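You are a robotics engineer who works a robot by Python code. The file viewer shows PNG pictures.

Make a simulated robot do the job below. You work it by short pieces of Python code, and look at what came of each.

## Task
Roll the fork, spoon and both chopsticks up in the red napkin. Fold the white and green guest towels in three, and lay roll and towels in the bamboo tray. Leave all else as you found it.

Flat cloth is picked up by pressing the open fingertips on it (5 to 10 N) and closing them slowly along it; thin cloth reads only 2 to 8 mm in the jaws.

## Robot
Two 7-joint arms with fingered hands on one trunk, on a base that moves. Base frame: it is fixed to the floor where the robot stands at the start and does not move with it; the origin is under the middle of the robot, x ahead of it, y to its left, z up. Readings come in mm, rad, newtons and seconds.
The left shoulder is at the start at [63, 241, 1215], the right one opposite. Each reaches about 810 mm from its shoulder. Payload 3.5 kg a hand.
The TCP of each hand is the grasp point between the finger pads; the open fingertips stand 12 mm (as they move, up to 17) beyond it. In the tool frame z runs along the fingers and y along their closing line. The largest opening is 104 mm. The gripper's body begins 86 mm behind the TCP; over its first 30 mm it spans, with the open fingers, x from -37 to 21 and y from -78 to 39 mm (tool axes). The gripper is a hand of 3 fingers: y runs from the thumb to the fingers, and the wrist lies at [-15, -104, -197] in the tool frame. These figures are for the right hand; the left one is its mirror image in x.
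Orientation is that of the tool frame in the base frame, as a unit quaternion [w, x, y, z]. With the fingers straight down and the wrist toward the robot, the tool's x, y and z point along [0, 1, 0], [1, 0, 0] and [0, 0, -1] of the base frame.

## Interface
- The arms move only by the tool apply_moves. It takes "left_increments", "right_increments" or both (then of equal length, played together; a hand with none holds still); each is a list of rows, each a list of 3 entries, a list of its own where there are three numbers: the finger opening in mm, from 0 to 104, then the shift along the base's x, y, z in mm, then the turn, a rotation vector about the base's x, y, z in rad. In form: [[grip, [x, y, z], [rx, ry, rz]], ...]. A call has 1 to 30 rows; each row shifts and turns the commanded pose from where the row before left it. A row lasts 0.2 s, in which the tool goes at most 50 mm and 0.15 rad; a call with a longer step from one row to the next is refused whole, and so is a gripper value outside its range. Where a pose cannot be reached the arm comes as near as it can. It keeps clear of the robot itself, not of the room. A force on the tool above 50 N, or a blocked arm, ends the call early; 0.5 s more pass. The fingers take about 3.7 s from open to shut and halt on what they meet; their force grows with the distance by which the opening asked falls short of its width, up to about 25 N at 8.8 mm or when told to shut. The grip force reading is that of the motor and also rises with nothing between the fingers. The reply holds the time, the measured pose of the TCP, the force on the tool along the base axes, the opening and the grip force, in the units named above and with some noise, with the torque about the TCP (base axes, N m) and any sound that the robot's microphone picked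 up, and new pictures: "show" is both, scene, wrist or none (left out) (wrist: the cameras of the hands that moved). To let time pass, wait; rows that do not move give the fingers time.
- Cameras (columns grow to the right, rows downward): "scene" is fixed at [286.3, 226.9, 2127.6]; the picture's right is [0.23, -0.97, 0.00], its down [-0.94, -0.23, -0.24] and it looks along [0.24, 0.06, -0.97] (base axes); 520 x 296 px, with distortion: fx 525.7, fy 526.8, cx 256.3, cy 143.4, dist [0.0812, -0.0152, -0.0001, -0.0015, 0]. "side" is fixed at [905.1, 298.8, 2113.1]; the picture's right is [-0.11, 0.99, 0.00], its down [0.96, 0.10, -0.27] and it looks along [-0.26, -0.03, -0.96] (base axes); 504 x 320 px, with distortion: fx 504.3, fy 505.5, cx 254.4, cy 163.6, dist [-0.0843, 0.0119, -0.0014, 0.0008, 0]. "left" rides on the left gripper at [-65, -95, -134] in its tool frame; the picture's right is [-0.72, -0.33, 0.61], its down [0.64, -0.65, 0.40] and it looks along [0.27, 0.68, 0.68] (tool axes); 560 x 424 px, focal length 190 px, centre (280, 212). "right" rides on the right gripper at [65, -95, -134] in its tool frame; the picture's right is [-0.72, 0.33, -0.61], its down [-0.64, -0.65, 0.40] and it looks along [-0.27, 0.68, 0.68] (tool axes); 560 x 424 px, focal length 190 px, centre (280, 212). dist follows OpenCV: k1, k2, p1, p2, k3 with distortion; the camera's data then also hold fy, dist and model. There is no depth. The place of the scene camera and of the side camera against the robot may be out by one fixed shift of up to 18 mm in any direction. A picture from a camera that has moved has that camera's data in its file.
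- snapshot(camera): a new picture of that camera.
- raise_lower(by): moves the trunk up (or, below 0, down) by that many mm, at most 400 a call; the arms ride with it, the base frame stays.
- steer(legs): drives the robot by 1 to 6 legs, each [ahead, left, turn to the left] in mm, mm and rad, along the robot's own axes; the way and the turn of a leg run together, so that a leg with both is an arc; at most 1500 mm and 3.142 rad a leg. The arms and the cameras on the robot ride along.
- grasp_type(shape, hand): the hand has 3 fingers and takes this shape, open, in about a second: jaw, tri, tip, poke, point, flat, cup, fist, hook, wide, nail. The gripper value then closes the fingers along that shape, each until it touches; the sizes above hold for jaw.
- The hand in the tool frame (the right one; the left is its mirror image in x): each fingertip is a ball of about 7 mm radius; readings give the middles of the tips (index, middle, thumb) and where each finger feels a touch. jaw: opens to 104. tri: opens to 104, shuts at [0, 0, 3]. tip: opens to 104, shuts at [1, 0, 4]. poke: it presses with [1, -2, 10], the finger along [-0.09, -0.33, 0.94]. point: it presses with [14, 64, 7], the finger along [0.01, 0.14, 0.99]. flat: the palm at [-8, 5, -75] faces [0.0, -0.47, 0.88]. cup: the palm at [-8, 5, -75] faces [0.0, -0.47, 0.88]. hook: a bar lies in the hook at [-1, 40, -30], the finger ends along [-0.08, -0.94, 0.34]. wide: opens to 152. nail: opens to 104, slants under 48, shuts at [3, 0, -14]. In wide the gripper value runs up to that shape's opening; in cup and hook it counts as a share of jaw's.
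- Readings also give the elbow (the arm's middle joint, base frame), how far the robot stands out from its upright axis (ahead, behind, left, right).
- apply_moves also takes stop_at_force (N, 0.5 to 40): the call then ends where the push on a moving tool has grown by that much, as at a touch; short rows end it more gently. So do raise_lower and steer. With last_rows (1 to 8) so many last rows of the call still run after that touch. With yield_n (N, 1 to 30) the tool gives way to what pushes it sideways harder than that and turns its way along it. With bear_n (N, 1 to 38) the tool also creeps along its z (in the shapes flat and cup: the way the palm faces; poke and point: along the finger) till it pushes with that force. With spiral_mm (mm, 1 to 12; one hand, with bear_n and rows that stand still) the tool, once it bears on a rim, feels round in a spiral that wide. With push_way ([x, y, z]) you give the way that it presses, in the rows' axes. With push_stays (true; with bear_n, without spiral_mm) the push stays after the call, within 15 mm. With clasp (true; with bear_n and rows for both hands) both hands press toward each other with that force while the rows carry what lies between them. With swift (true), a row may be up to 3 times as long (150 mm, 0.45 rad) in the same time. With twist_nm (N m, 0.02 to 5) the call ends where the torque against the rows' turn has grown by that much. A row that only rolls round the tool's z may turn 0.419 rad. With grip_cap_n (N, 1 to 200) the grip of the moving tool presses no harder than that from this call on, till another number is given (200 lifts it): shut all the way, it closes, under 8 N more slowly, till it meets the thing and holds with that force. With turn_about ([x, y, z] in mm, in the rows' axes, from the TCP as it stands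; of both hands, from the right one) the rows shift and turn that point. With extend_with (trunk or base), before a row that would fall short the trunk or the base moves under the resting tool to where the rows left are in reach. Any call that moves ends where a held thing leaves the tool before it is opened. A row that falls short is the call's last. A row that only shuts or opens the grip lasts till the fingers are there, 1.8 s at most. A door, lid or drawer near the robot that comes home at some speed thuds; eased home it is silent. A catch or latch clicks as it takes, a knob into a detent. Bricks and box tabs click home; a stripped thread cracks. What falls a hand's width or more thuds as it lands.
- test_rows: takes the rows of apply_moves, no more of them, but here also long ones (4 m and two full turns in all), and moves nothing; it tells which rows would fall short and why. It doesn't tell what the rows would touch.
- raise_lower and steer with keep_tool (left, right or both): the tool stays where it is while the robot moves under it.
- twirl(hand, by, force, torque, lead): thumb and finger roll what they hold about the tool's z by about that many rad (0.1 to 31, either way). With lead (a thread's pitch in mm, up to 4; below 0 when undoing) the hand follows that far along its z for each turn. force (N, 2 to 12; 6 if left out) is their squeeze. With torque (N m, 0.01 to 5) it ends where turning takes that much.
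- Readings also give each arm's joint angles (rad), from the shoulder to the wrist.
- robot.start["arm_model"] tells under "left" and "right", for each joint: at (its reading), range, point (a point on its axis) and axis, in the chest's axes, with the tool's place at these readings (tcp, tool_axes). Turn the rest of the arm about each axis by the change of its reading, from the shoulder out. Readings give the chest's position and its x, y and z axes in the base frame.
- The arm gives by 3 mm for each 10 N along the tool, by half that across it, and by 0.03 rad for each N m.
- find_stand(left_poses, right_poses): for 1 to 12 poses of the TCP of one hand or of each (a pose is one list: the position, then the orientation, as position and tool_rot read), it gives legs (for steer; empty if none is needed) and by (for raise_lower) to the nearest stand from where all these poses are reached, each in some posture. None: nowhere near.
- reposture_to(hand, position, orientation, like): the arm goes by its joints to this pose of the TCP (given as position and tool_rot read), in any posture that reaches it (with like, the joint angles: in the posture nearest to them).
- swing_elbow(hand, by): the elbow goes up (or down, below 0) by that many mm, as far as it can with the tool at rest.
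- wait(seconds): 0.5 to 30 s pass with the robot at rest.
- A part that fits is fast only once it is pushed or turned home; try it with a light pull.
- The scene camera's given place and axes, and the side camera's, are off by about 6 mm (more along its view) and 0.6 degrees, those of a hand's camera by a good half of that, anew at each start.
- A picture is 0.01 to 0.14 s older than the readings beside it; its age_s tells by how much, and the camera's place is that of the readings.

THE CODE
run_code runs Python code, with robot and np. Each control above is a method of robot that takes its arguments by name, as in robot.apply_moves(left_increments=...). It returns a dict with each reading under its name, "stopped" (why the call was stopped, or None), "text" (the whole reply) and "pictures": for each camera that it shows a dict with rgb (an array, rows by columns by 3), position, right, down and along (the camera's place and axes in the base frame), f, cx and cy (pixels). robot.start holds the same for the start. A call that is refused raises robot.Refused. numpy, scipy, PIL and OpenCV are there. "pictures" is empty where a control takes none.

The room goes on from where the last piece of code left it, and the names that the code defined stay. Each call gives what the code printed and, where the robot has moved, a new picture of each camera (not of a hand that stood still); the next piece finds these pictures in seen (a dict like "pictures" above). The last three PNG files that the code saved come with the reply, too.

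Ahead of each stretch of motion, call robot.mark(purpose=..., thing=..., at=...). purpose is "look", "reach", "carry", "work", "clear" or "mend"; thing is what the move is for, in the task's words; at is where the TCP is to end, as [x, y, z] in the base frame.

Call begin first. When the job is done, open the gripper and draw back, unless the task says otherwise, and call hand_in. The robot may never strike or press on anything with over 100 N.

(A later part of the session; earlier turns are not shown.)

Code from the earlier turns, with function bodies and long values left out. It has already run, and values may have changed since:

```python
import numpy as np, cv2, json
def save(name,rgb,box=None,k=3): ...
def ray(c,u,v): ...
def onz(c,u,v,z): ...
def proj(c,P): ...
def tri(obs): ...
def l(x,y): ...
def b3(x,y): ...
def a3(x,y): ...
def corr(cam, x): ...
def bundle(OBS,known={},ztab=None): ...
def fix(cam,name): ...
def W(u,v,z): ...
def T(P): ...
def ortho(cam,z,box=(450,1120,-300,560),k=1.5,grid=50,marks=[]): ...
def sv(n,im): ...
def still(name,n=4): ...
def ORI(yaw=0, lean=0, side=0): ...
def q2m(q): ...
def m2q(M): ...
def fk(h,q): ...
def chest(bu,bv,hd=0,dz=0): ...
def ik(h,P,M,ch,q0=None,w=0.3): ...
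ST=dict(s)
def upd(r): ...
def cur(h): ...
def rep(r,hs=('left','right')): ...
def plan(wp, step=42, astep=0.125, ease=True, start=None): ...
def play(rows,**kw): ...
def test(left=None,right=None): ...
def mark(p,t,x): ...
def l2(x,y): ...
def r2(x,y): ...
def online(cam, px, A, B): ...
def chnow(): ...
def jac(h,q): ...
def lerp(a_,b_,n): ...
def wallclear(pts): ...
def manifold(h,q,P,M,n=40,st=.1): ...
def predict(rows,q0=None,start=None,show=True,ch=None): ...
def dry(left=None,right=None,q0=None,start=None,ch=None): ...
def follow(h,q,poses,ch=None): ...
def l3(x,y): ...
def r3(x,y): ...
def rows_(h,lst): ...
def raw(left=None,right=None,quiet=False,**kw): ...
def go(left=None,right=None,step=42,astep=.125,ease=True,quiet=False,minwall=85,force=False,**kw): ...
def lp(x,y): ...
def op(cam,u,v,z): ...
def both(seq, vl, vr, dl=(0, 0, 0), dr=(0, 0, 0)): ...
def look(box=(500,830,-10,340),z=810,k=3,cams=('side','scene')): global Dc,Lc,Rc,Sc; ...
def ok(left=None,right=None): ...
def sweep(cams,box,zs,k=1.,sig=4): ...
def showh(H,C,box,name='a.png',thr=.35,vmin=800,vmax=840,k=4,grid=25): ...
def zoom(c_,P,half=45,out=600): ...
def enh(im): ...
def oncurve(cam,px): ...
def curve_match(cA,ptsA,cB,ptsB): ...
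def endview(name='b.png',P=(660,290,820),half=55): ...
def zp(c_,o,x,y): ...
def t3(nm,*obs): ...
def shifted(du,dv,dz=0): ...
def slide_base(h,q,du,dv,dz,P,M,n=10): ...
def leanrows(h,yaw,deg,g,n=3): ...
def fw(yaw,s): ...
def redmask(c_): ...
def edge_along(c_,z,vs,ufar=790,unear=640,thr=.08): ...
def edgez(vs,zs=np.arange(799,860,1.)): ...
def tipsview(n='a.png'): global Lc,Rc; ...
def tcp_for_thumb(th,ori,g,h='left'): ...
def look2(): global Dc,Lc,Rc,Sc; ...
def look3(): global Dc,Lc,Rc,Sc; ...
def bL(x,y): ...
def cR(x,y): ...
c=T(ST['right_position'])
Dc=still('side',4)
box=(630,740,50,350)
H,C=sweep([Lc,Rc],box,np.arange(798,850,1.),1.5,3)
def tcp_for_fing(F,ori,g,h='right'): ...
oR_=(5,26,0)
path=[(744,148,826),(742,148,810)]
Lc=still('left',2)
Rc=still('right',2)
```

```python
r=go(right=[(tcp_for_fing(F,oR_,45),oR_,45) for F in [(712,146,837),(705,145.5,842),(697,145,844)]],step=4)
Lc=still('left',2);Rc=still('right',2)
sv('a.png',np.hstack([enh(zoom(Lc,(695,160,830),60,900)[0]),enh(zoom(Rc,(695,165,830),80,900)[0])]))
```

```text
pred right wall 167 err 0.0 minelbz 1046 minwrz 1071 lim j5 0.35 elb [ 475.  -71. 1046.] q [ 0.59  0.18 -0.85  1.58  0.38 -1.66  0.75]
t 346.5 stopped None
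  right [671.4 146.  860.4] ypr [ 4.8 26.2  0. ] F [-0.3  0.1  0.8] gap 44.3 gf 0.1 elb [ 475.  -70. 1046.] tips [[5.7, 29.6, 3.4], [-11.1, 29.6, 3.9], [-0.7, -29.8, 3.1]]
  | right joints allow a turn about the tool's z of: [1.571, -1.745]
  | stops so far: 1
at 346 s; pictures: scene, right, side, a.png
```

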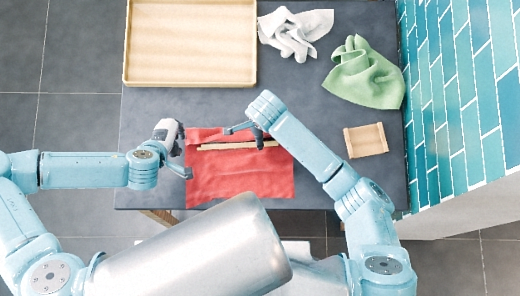

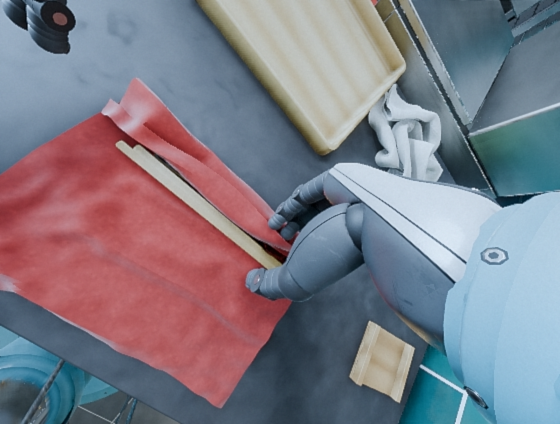

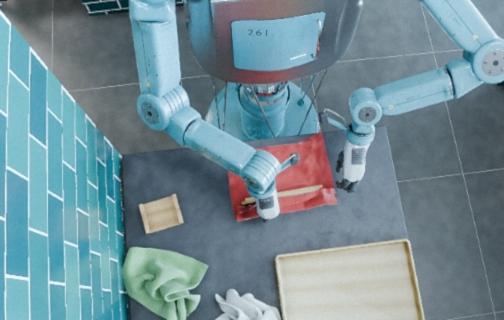

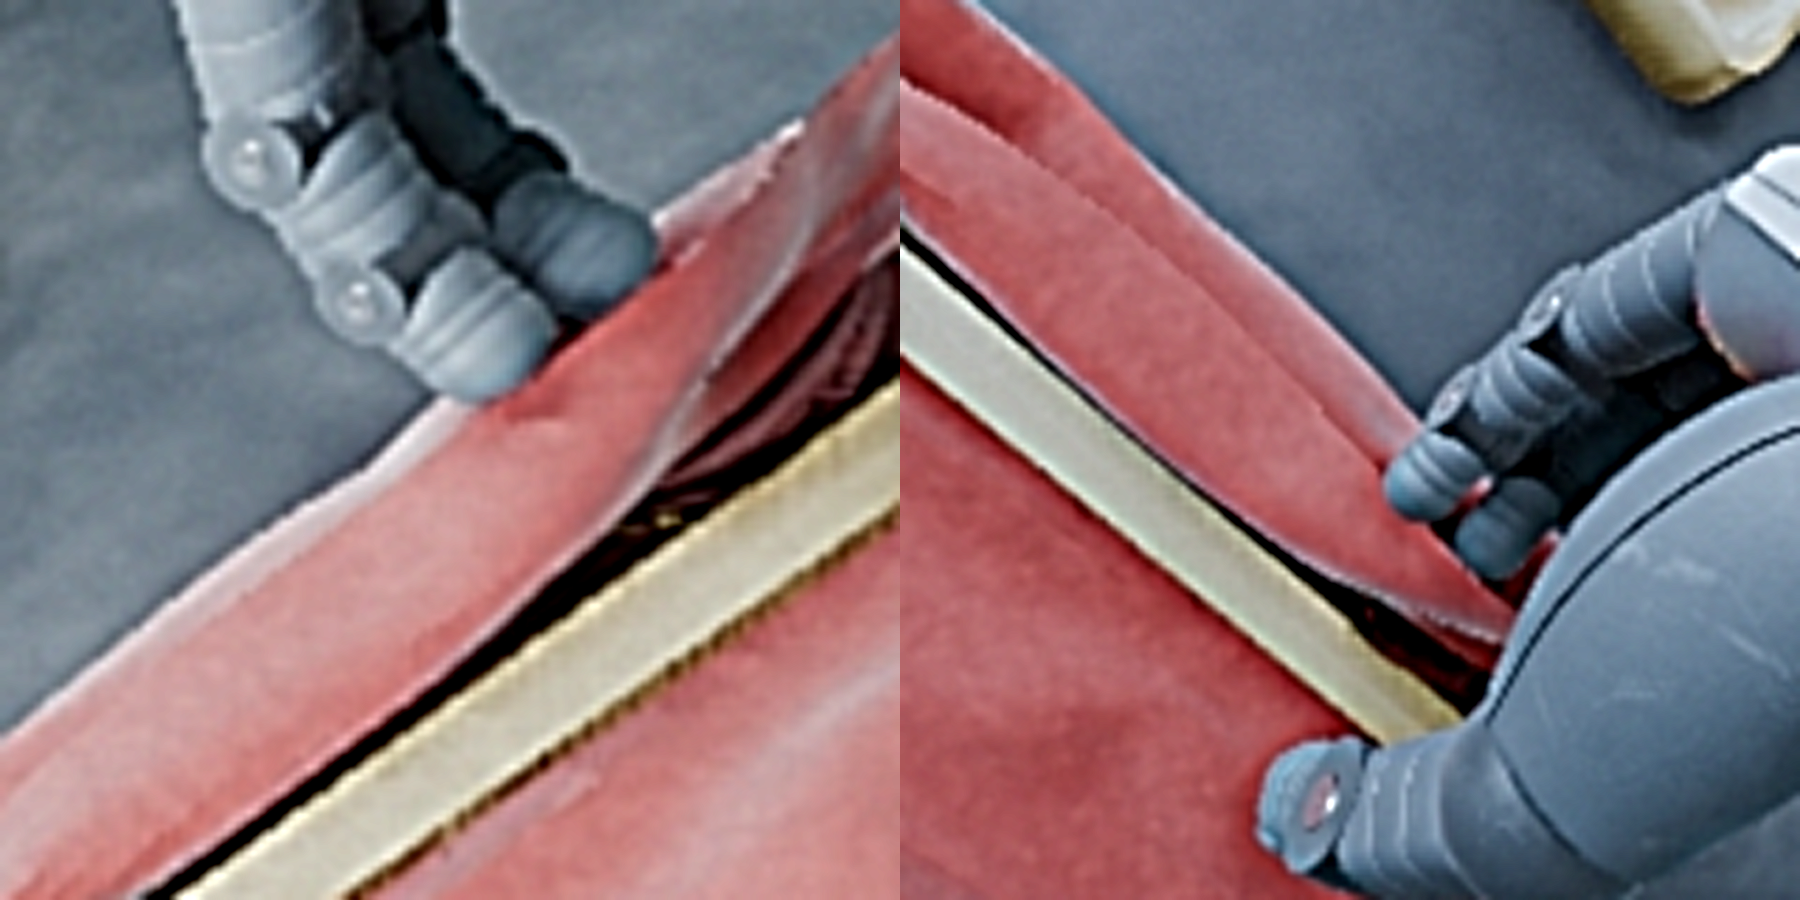

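```python
r=go(right=[(tcp_for_fing(F,oR_,45),oR_,45) for F in [(701,146,842),(700,146,837),(690,145.5,835),(679,145,832)]],step=4,stop_at_force=4)
Lc=still('left',2);Rc=still('right',2)
sv('a.png',np.hstack([enh(zoom(Lc,(680,170,825),70,900)[0]),enh(zoom(Rc,(680,175,825),90,900)[0])]))
```

```text
pred right wall 164 err 0.0 minelbz 1038 minwrz 1072 lim j5 0.35 elb [ 461.  -76. 1038.] q [ 0.54  0.19 -0.87  1.62  0.35 -1.65  0.78]
t 348.7 stopped None
  right [654.  144.7 848.6] ypr [ 5.4 26.1  0.1] F [-0.9  0.   0.9] gap 44.3 gf 0.1 elb [ 461.  -76. 1038.] tips [[5.7, 29.6, 3.4], [-11.1, 29.6, 3.9], [-0.7, -29.8, 3.1]]
  | right joints allow a turn about the tool's z of: [1.571, -1.92]
  | stops so far: 1
at 349 s; pictures: scene, right, side, a.png
```

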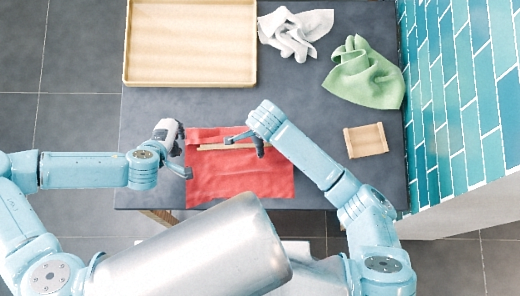

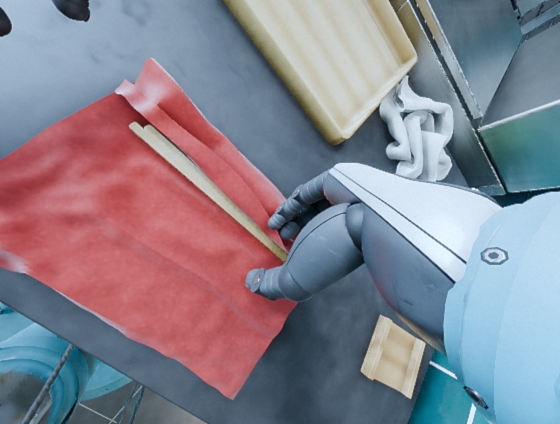

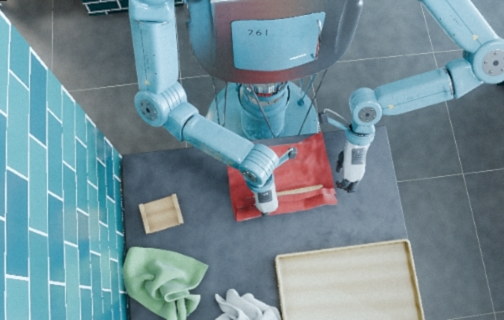

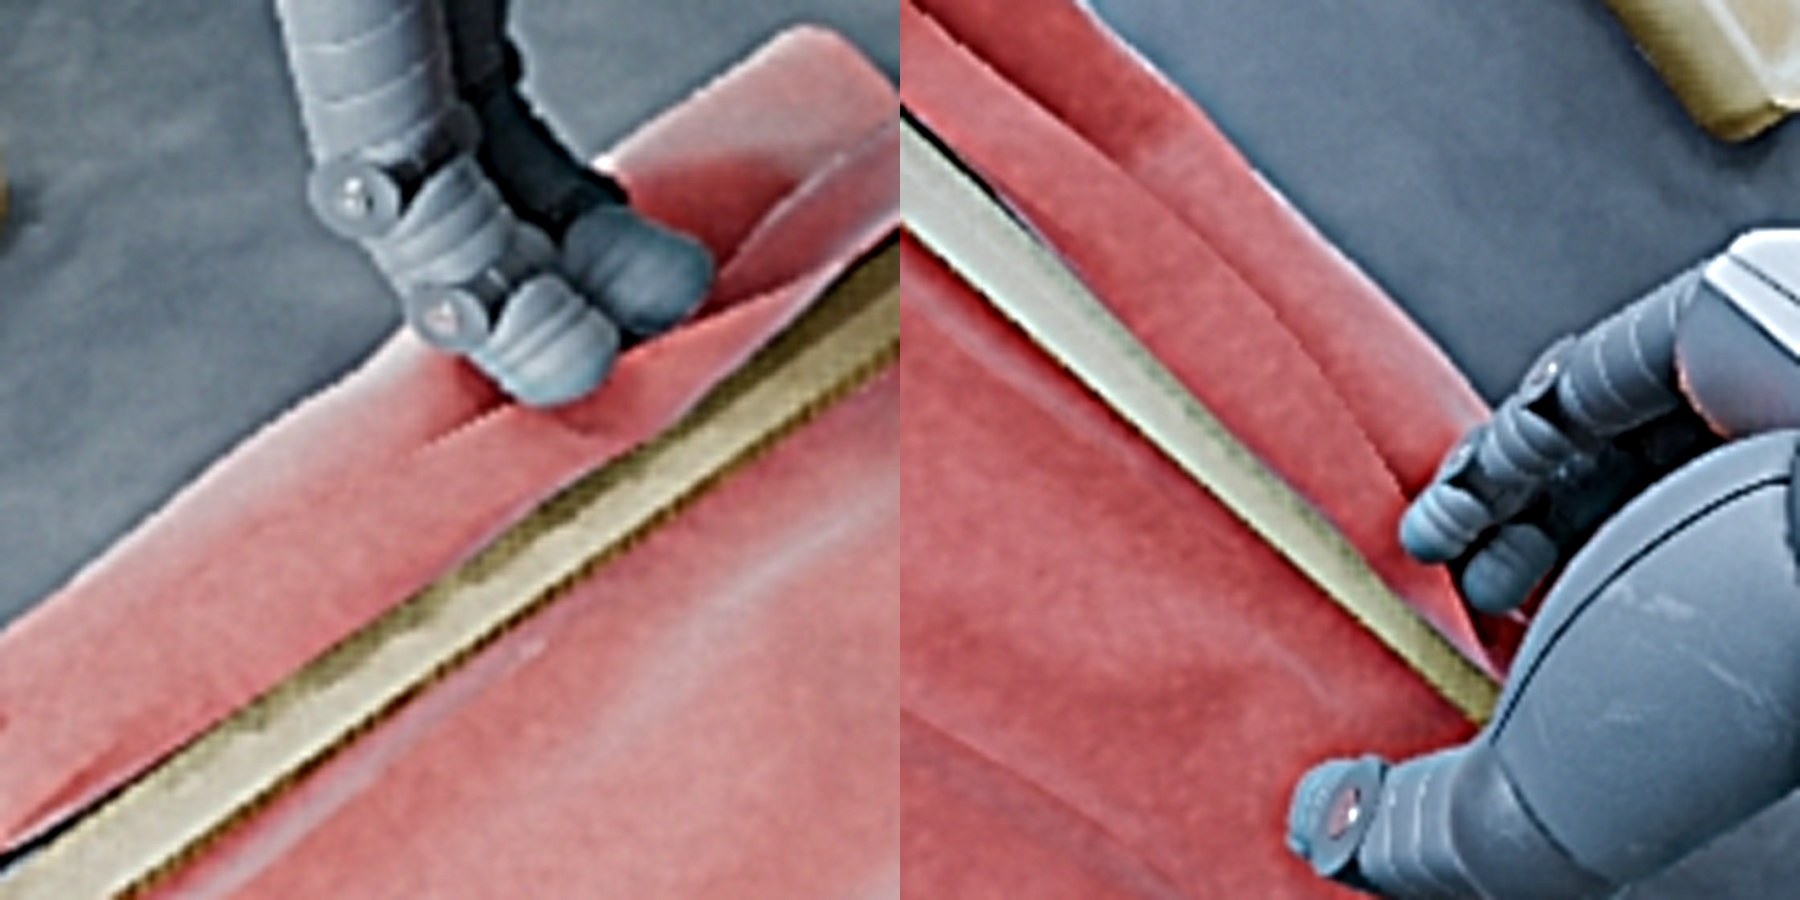

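```python
r=go(right=[(tcp_for_fing(F,oR_,45),oR_,45) for F in [(680,146,827),(676,147,823),(664,148,821.5),(655,149,816),(644,150,813.5)]],step=4,stop_at_force=4)
Lc=still('left',2);Rc=still('right',2)
sv('a.png',np.hstack([enh(zoom(Lc,(670,180,820),85,900)[0]),enh(zoom(Rc,(670,190,820),110,900)[0])]))
```

```text
pred right wall 165 err 0.0 minelbz 1026 minwrz 1053 lim j5 0.37 elb [ 437.  -81. 1026.] q [ 0.45  0.21 -0.9   1.69  0.29 -1.63  0.83]
t 351.9 stopped None
  right [618.6 150.6 830. ] ypr [ 4.8 26.2  0. ] F [-0.8  0.2  1. ] gap 44.3 gf 0.0 elb [ 439.  -82. 1027.] tips [[5.7, 29.6, 3.4], [-11.1, 29.6, 3.9], [-0.7, -29.8, 3.1]]
  | right joints allow a turn about the tool's z of: [0.698, -2.094]
  | stops so far: 1
at 353 s; pictures: scene, right, side, a.png
```

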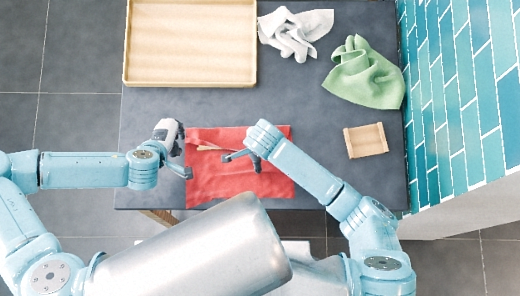

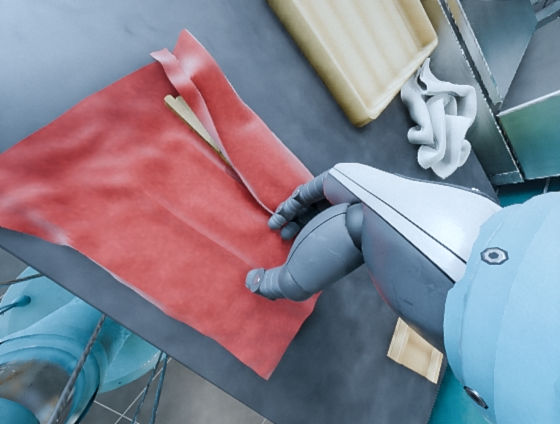

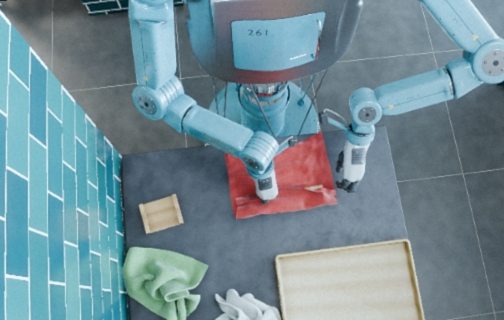

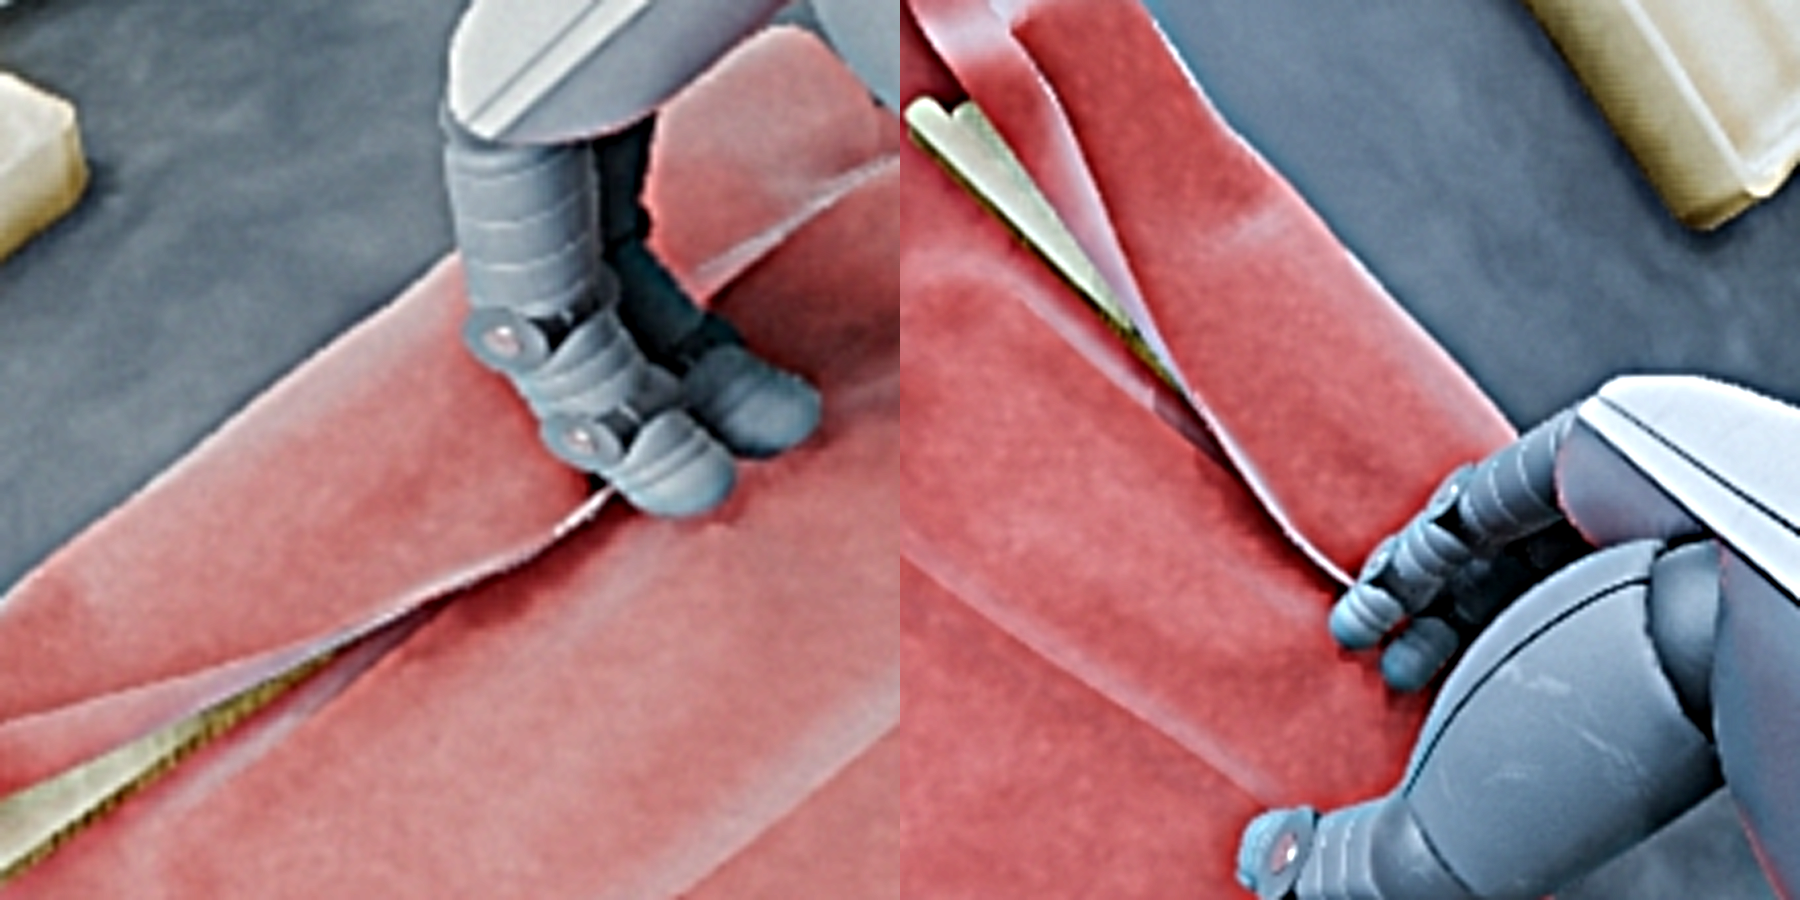

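```python
c=T(ST['right_position'])
mark('reach','red napkin',(560,85,862))
r=go(right=[(c+np.array([-12,-2,8]),(5,22,0),43),((585,110,858),(2,10,-2),34),((565,88,864),(0,4,-2),30)],step=22)
Lc=still('left',3);Rc=still('right',3);Dc=still('side',4);Sc=still('scene',3)
box=(490,740,30,360)
sv('a.png',np.hstack([enh(ortho(c_,812,box,2.7,25)) for c_ in (Dc,Sc)]))
box=(630,740,50,350)
sv('b.png',np.vstack([enh(ortho(c_,815,box,4.5,25)) for c_ in (Lc,Rc)]))
save('c.png',Rc['rgb'],(0,0,410,424),3)
```

```text
pred right wall 142 err 0.0 minelbz 1021 minwrz 1059 lim j3 0.28 elb [ 356. -171. 1028.] q [ 0.19  0.53 -1.03  2.23 -0.15 -1.59  1.08]
t 354.4 stopped None
  right [564.8  87.6 864.4] ypr [-0.   3.7 -1.8] F [-0.5  0.2  0.2] gap 29.3 gf 0.1 elb [ 356. -172. 1028.] tips [[5.8, 21.8, 4.0], [-11.5, 22.3, 3.9], [-0.2, -22.7, 3.5]]
  | right joints allow a turn about the tool's z of: [0.873, -4.887]
  | stops so far: 1
at 356 s; pictures: scene, right, side, a.png, b.png, c.png
```

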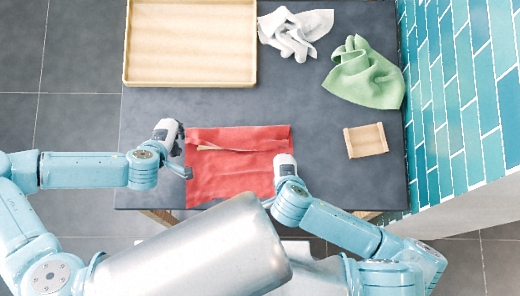

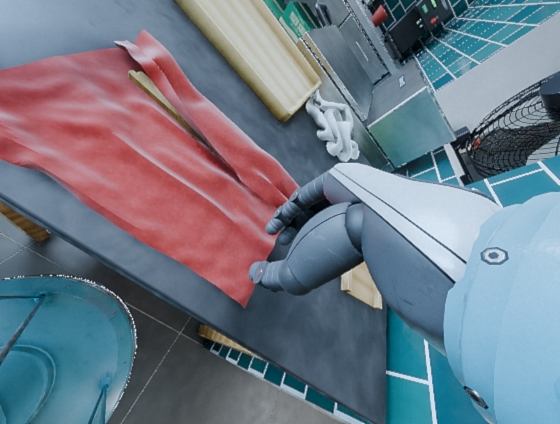

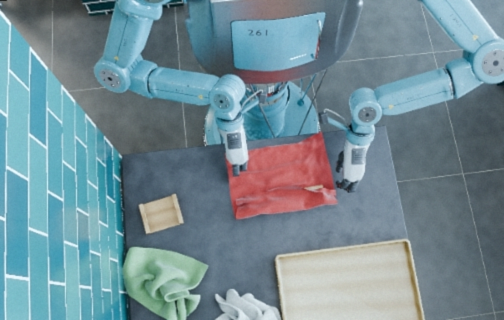

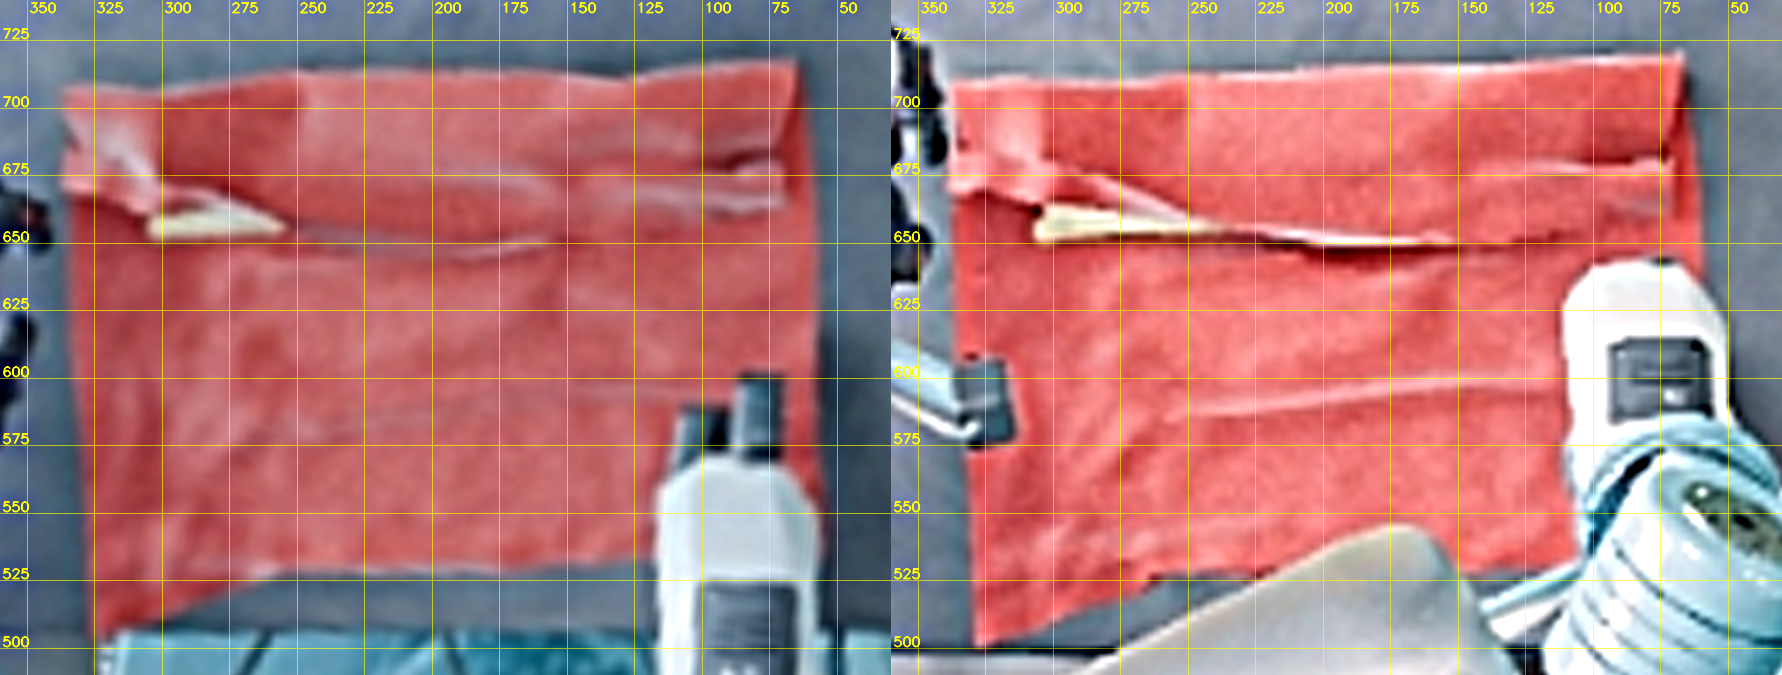

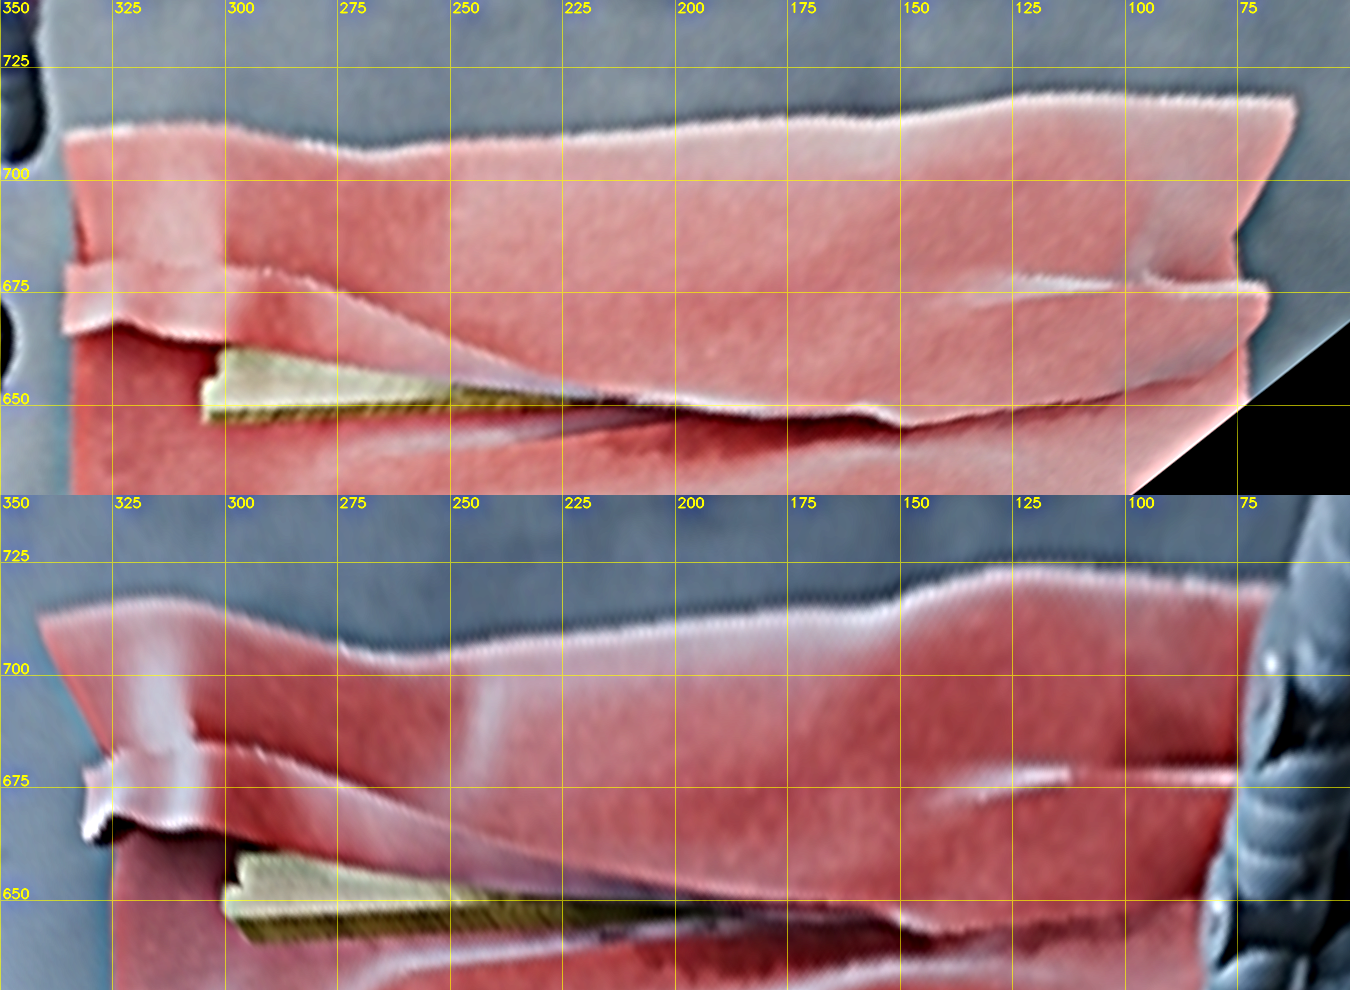

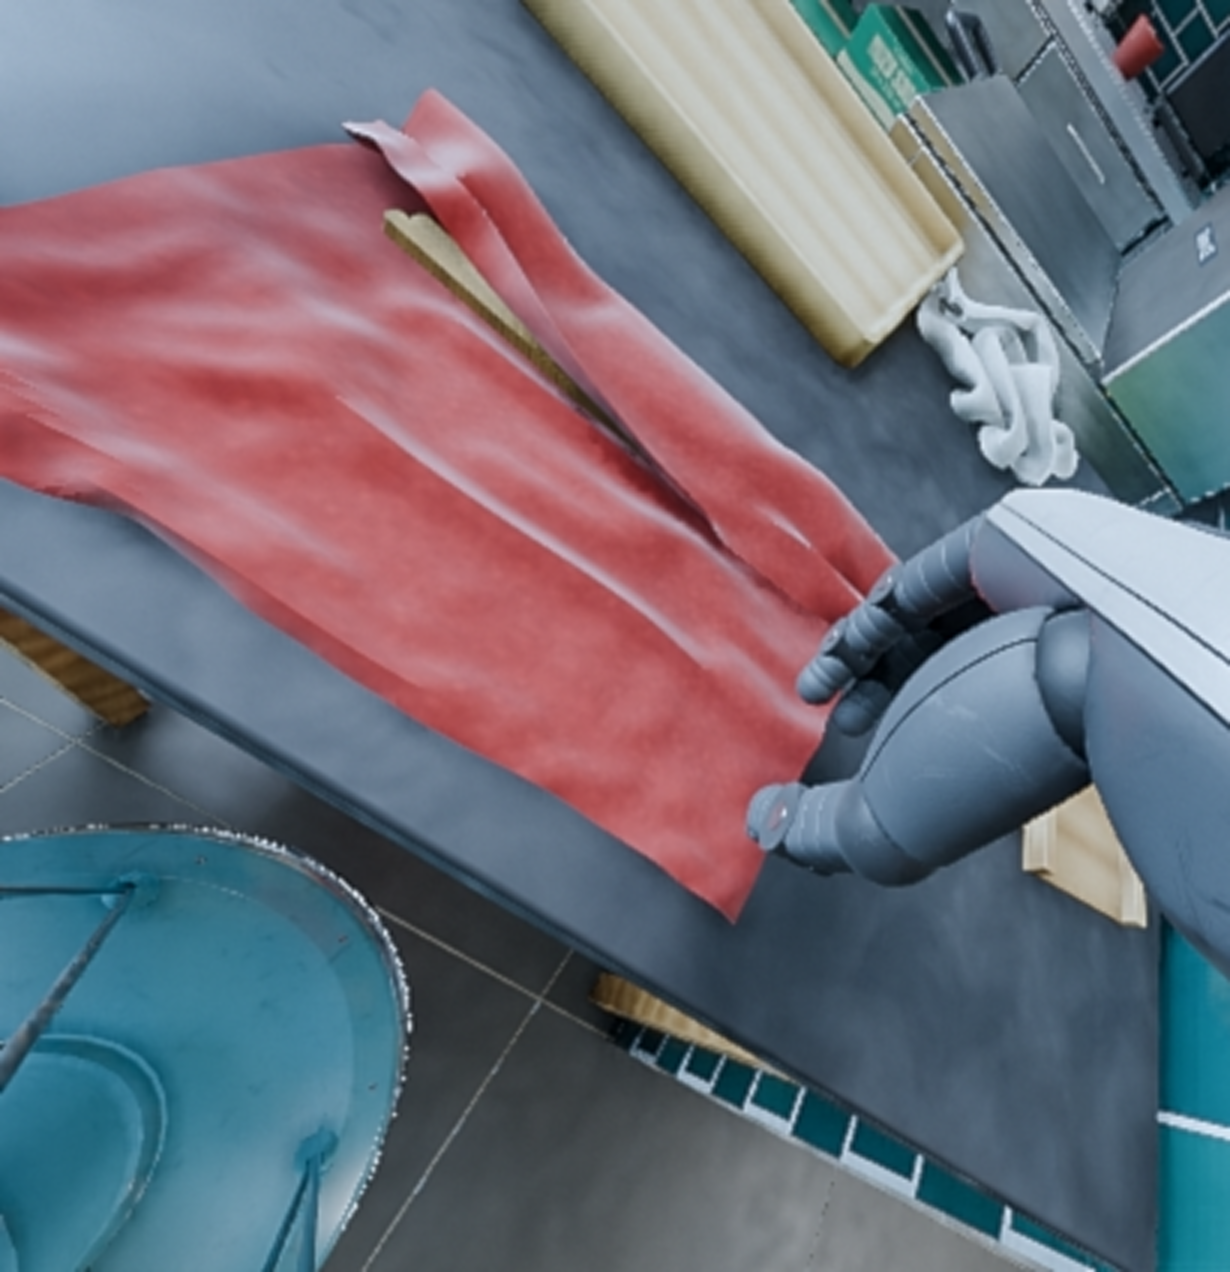

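```python
box=(630,730,200,345)
H,C=sweep([Lc,Rc],box,np.arange(798,840,1.),1.5,3)
showh(H,C,box,'a.png',.3,800,830,7,25)
box=(490,580,30,350)
sv('b.png',np.vstack([enh(ortho(c_,803,box,4.5,25)) for c_ in (Lc,Rc,Dc)]))
```

```text
at 356 s; pictures: a.png, b.png
```

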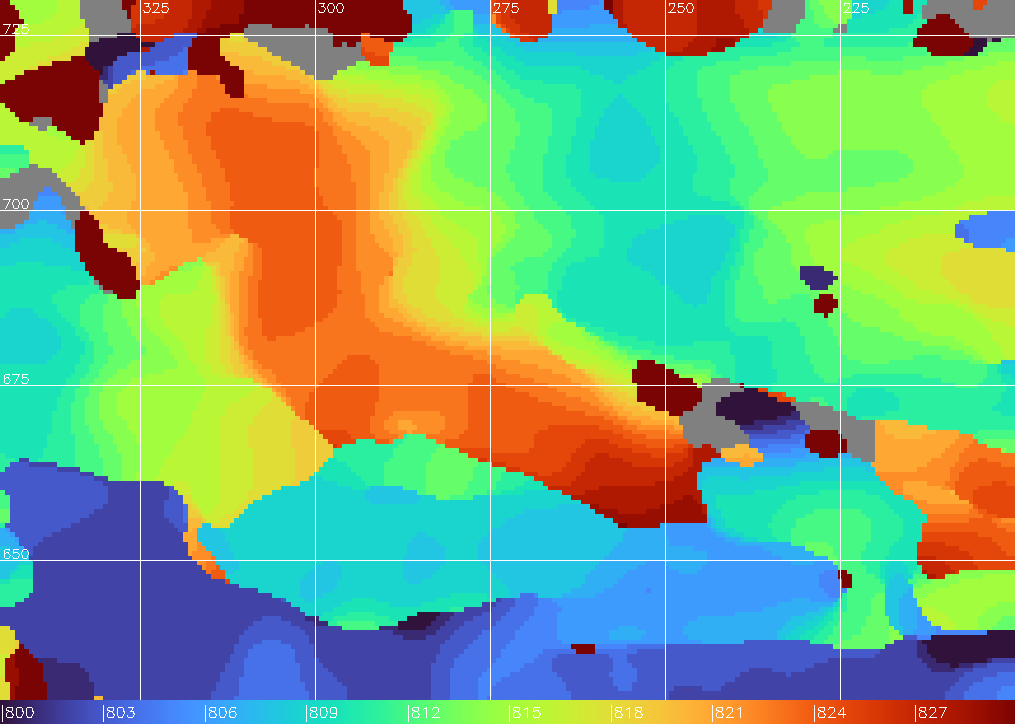

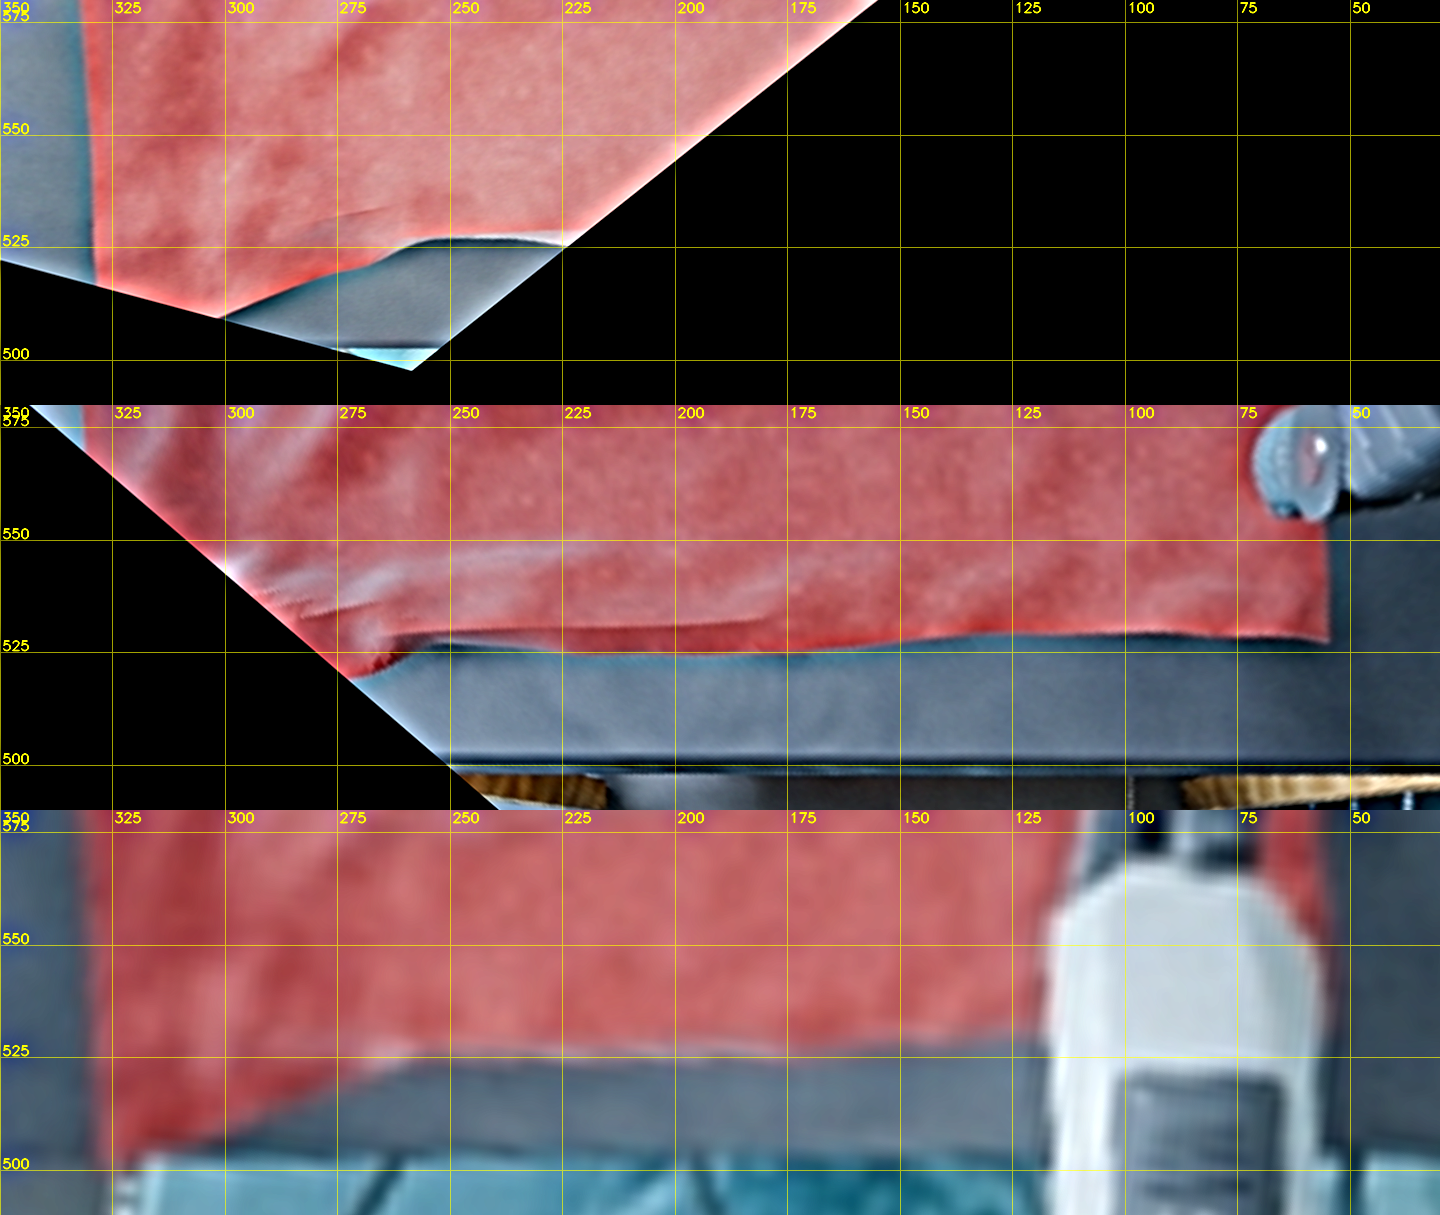

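```python
oL_=(0,22,-3)
def fl(F,o=oL_,g=30): return (tcp_for_fing(F,o,g,'left'),o,g)
mark('work','red napkin',fl((645,270,814))[0])
r=go(left=[((665,305,872),(0,12,-5),28),fl((700,270,840))],step=24,ease=False,quiet=True)
r=go(left=[fl((697,269,824)),fl((676,269,822.5)),fl((660,269,820.5)),fl((650,270,817)),fl((640,271,814))],step=5,stop_at_force=4)
Lc=still('left',2);Rc=still('right',2)
sv('a.png',np.hstack([enh(zoom(Lc,(665,250,815),90,900)[0]),enh(zoom(Rc,(665,260,815),60,900)[0])]))
```

```text
pred left wall 530 err 0.1 minelbz 1154 minwrz 1047 lim j2 0.73 elb [ 553.  549. 1154.] q [ 1.13  0.45 -1.83  1.78  0.72 -1.18  1.62]
t 361.6 stopped None
  left [621.4 268.2 825.6] ypr [-0.1 21.7 -2.8] F [0.6 2.8 1.1] gap 28.9 gf 0.0 elb [ 554.  548. 1153.] tips [[-6.1, 21.7, 4.6], [11.1, 22.0, 4.1], [0.1, -23.1, 2.9]]
  | left joints allow a turn about the tool's z of: [0.873, -2.094]
  | stops so far: 1
at 362 s; pictures: scene, left, side, a.png
```

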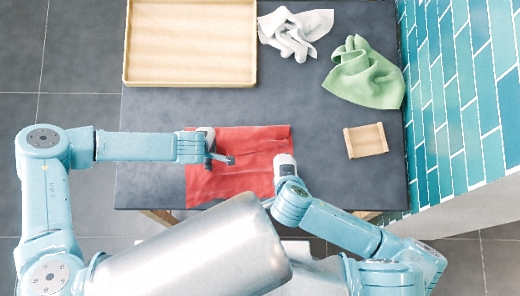

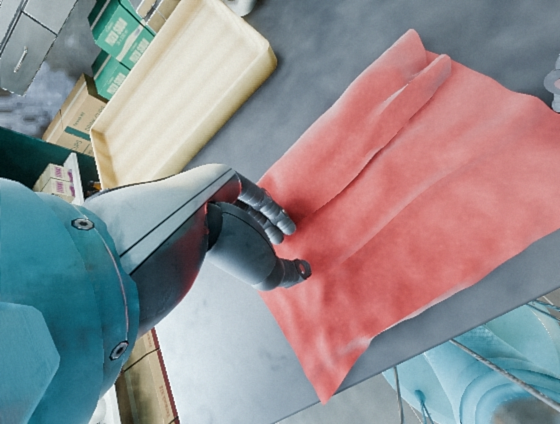

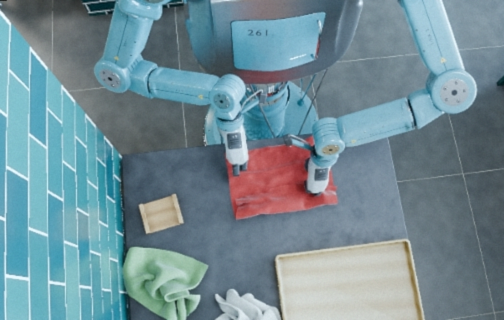

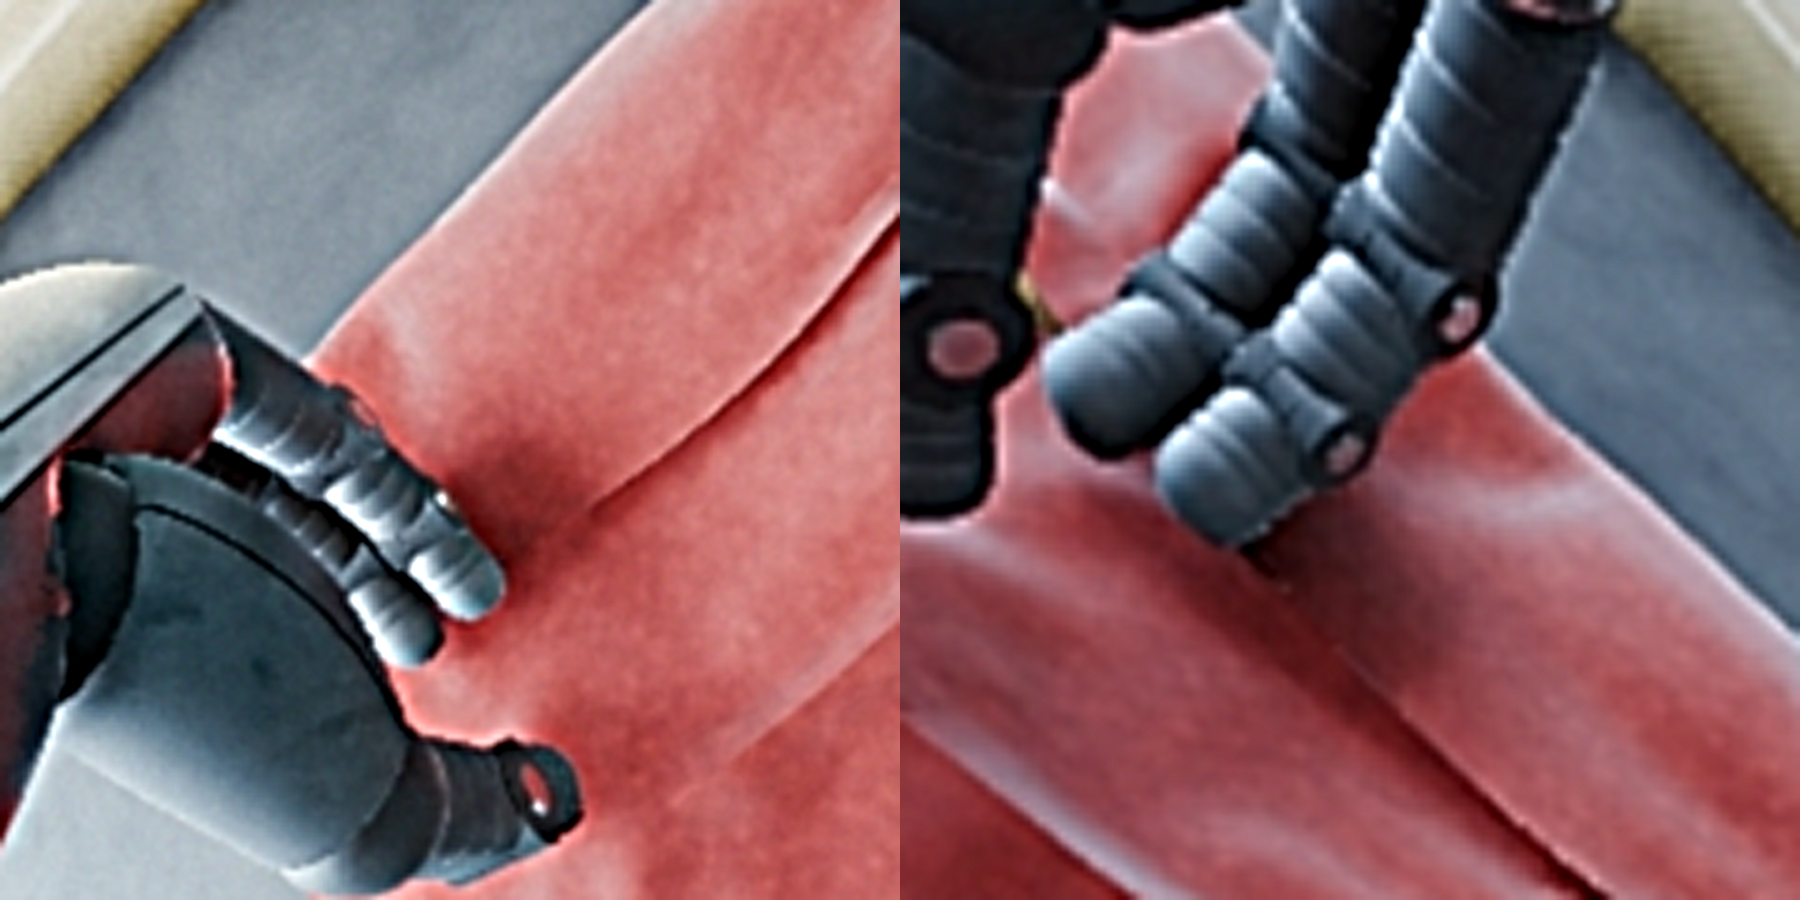

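```python
oL_=(6,0,0);oR_=(0,0,0)
pL=tcp_for_thumb((513,302,813.5),oL_,30);pR=tcp_for_thumb((533,79,813.5),oR_,30);print(pL,pR)
c=T(ST['left_position'])
mark('reach','red napkin',pL)
r=go(left=[(c+np.array([-14,2,10]),(1,20,-3),30),(pL+np.array([14,-3,30]),(5,5,0),30),(pL+np.array([0,0,14]),oL_,30)],right=[((563,86,858),(0,3,-1),30),(pR+np.array([2,1,26]),oR_,30),(pR+np.array([0,0,14]),oR_,30)],step=22)
Lc=still('left',2);Rc=still('right',2)
sv('a.png',np.vstack([np.hstack([enh(ortho(Lc,802,(490,590,240,360),6,10)),enh(ortho(Rc,802,(490,590,30,150),6,10))])]))
save('b.png',Lc['rgb'],(150,0,560,424),2.5);save('c.png',Rc['rgb'],(0,0,410,424),2.5)
```

```text
[535.87 304.4  816.5 ] [556.   79.  816.5]
  pred left wall 532 err 0.1 minelbz 1119 minwrz 1028 lim j3 0.33 elb [ 526.  556. 1119.] q [ 1.01  0.47 -2.12  2.17  0.05 -1.67  2.15]
  pred right wall 151 err 0.3 minelbz 1029 minwrz 1028 lim j3 0.28 elb [ 332. -189. 1034.] q [ 0.1   0.6  -1.07  2.17 -0.28 -1.39  1.19]
t 364.2 stopped None
  left [535.7 304.6 831.3] ypr [ 6.1  0.1 -0.3] F [0.4 1.3 1.9] gap 28.9 gf 0.0 elb [ 516.  562. 1112.] tips [[-6.1, 21.7, 4.6], [11.1, 22.0, 4.1], [0.1, -23.1, 2.9]]
  right [555.9  79.  829.8] ypr [ 0.1 -0.1 -0.2] F [-0.  -0.2  0.8] gap 29.8 gf 0.2 elb [ 332. -188. 1034.] tips [[5.8, 21.8, 4.0], [-11.5, 22.3, 3.9], [-0.2, -22.7, 3.5]]
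  | left joints allow a turn about the tool's z of: [1.745, -1.047]
  | right joints allow a turn about the tool's z of: [1.222, -5.236]
  | stops so far: 1
at 364 s; pictures: scene, right, left, side, a.png, b.png, c.png
```

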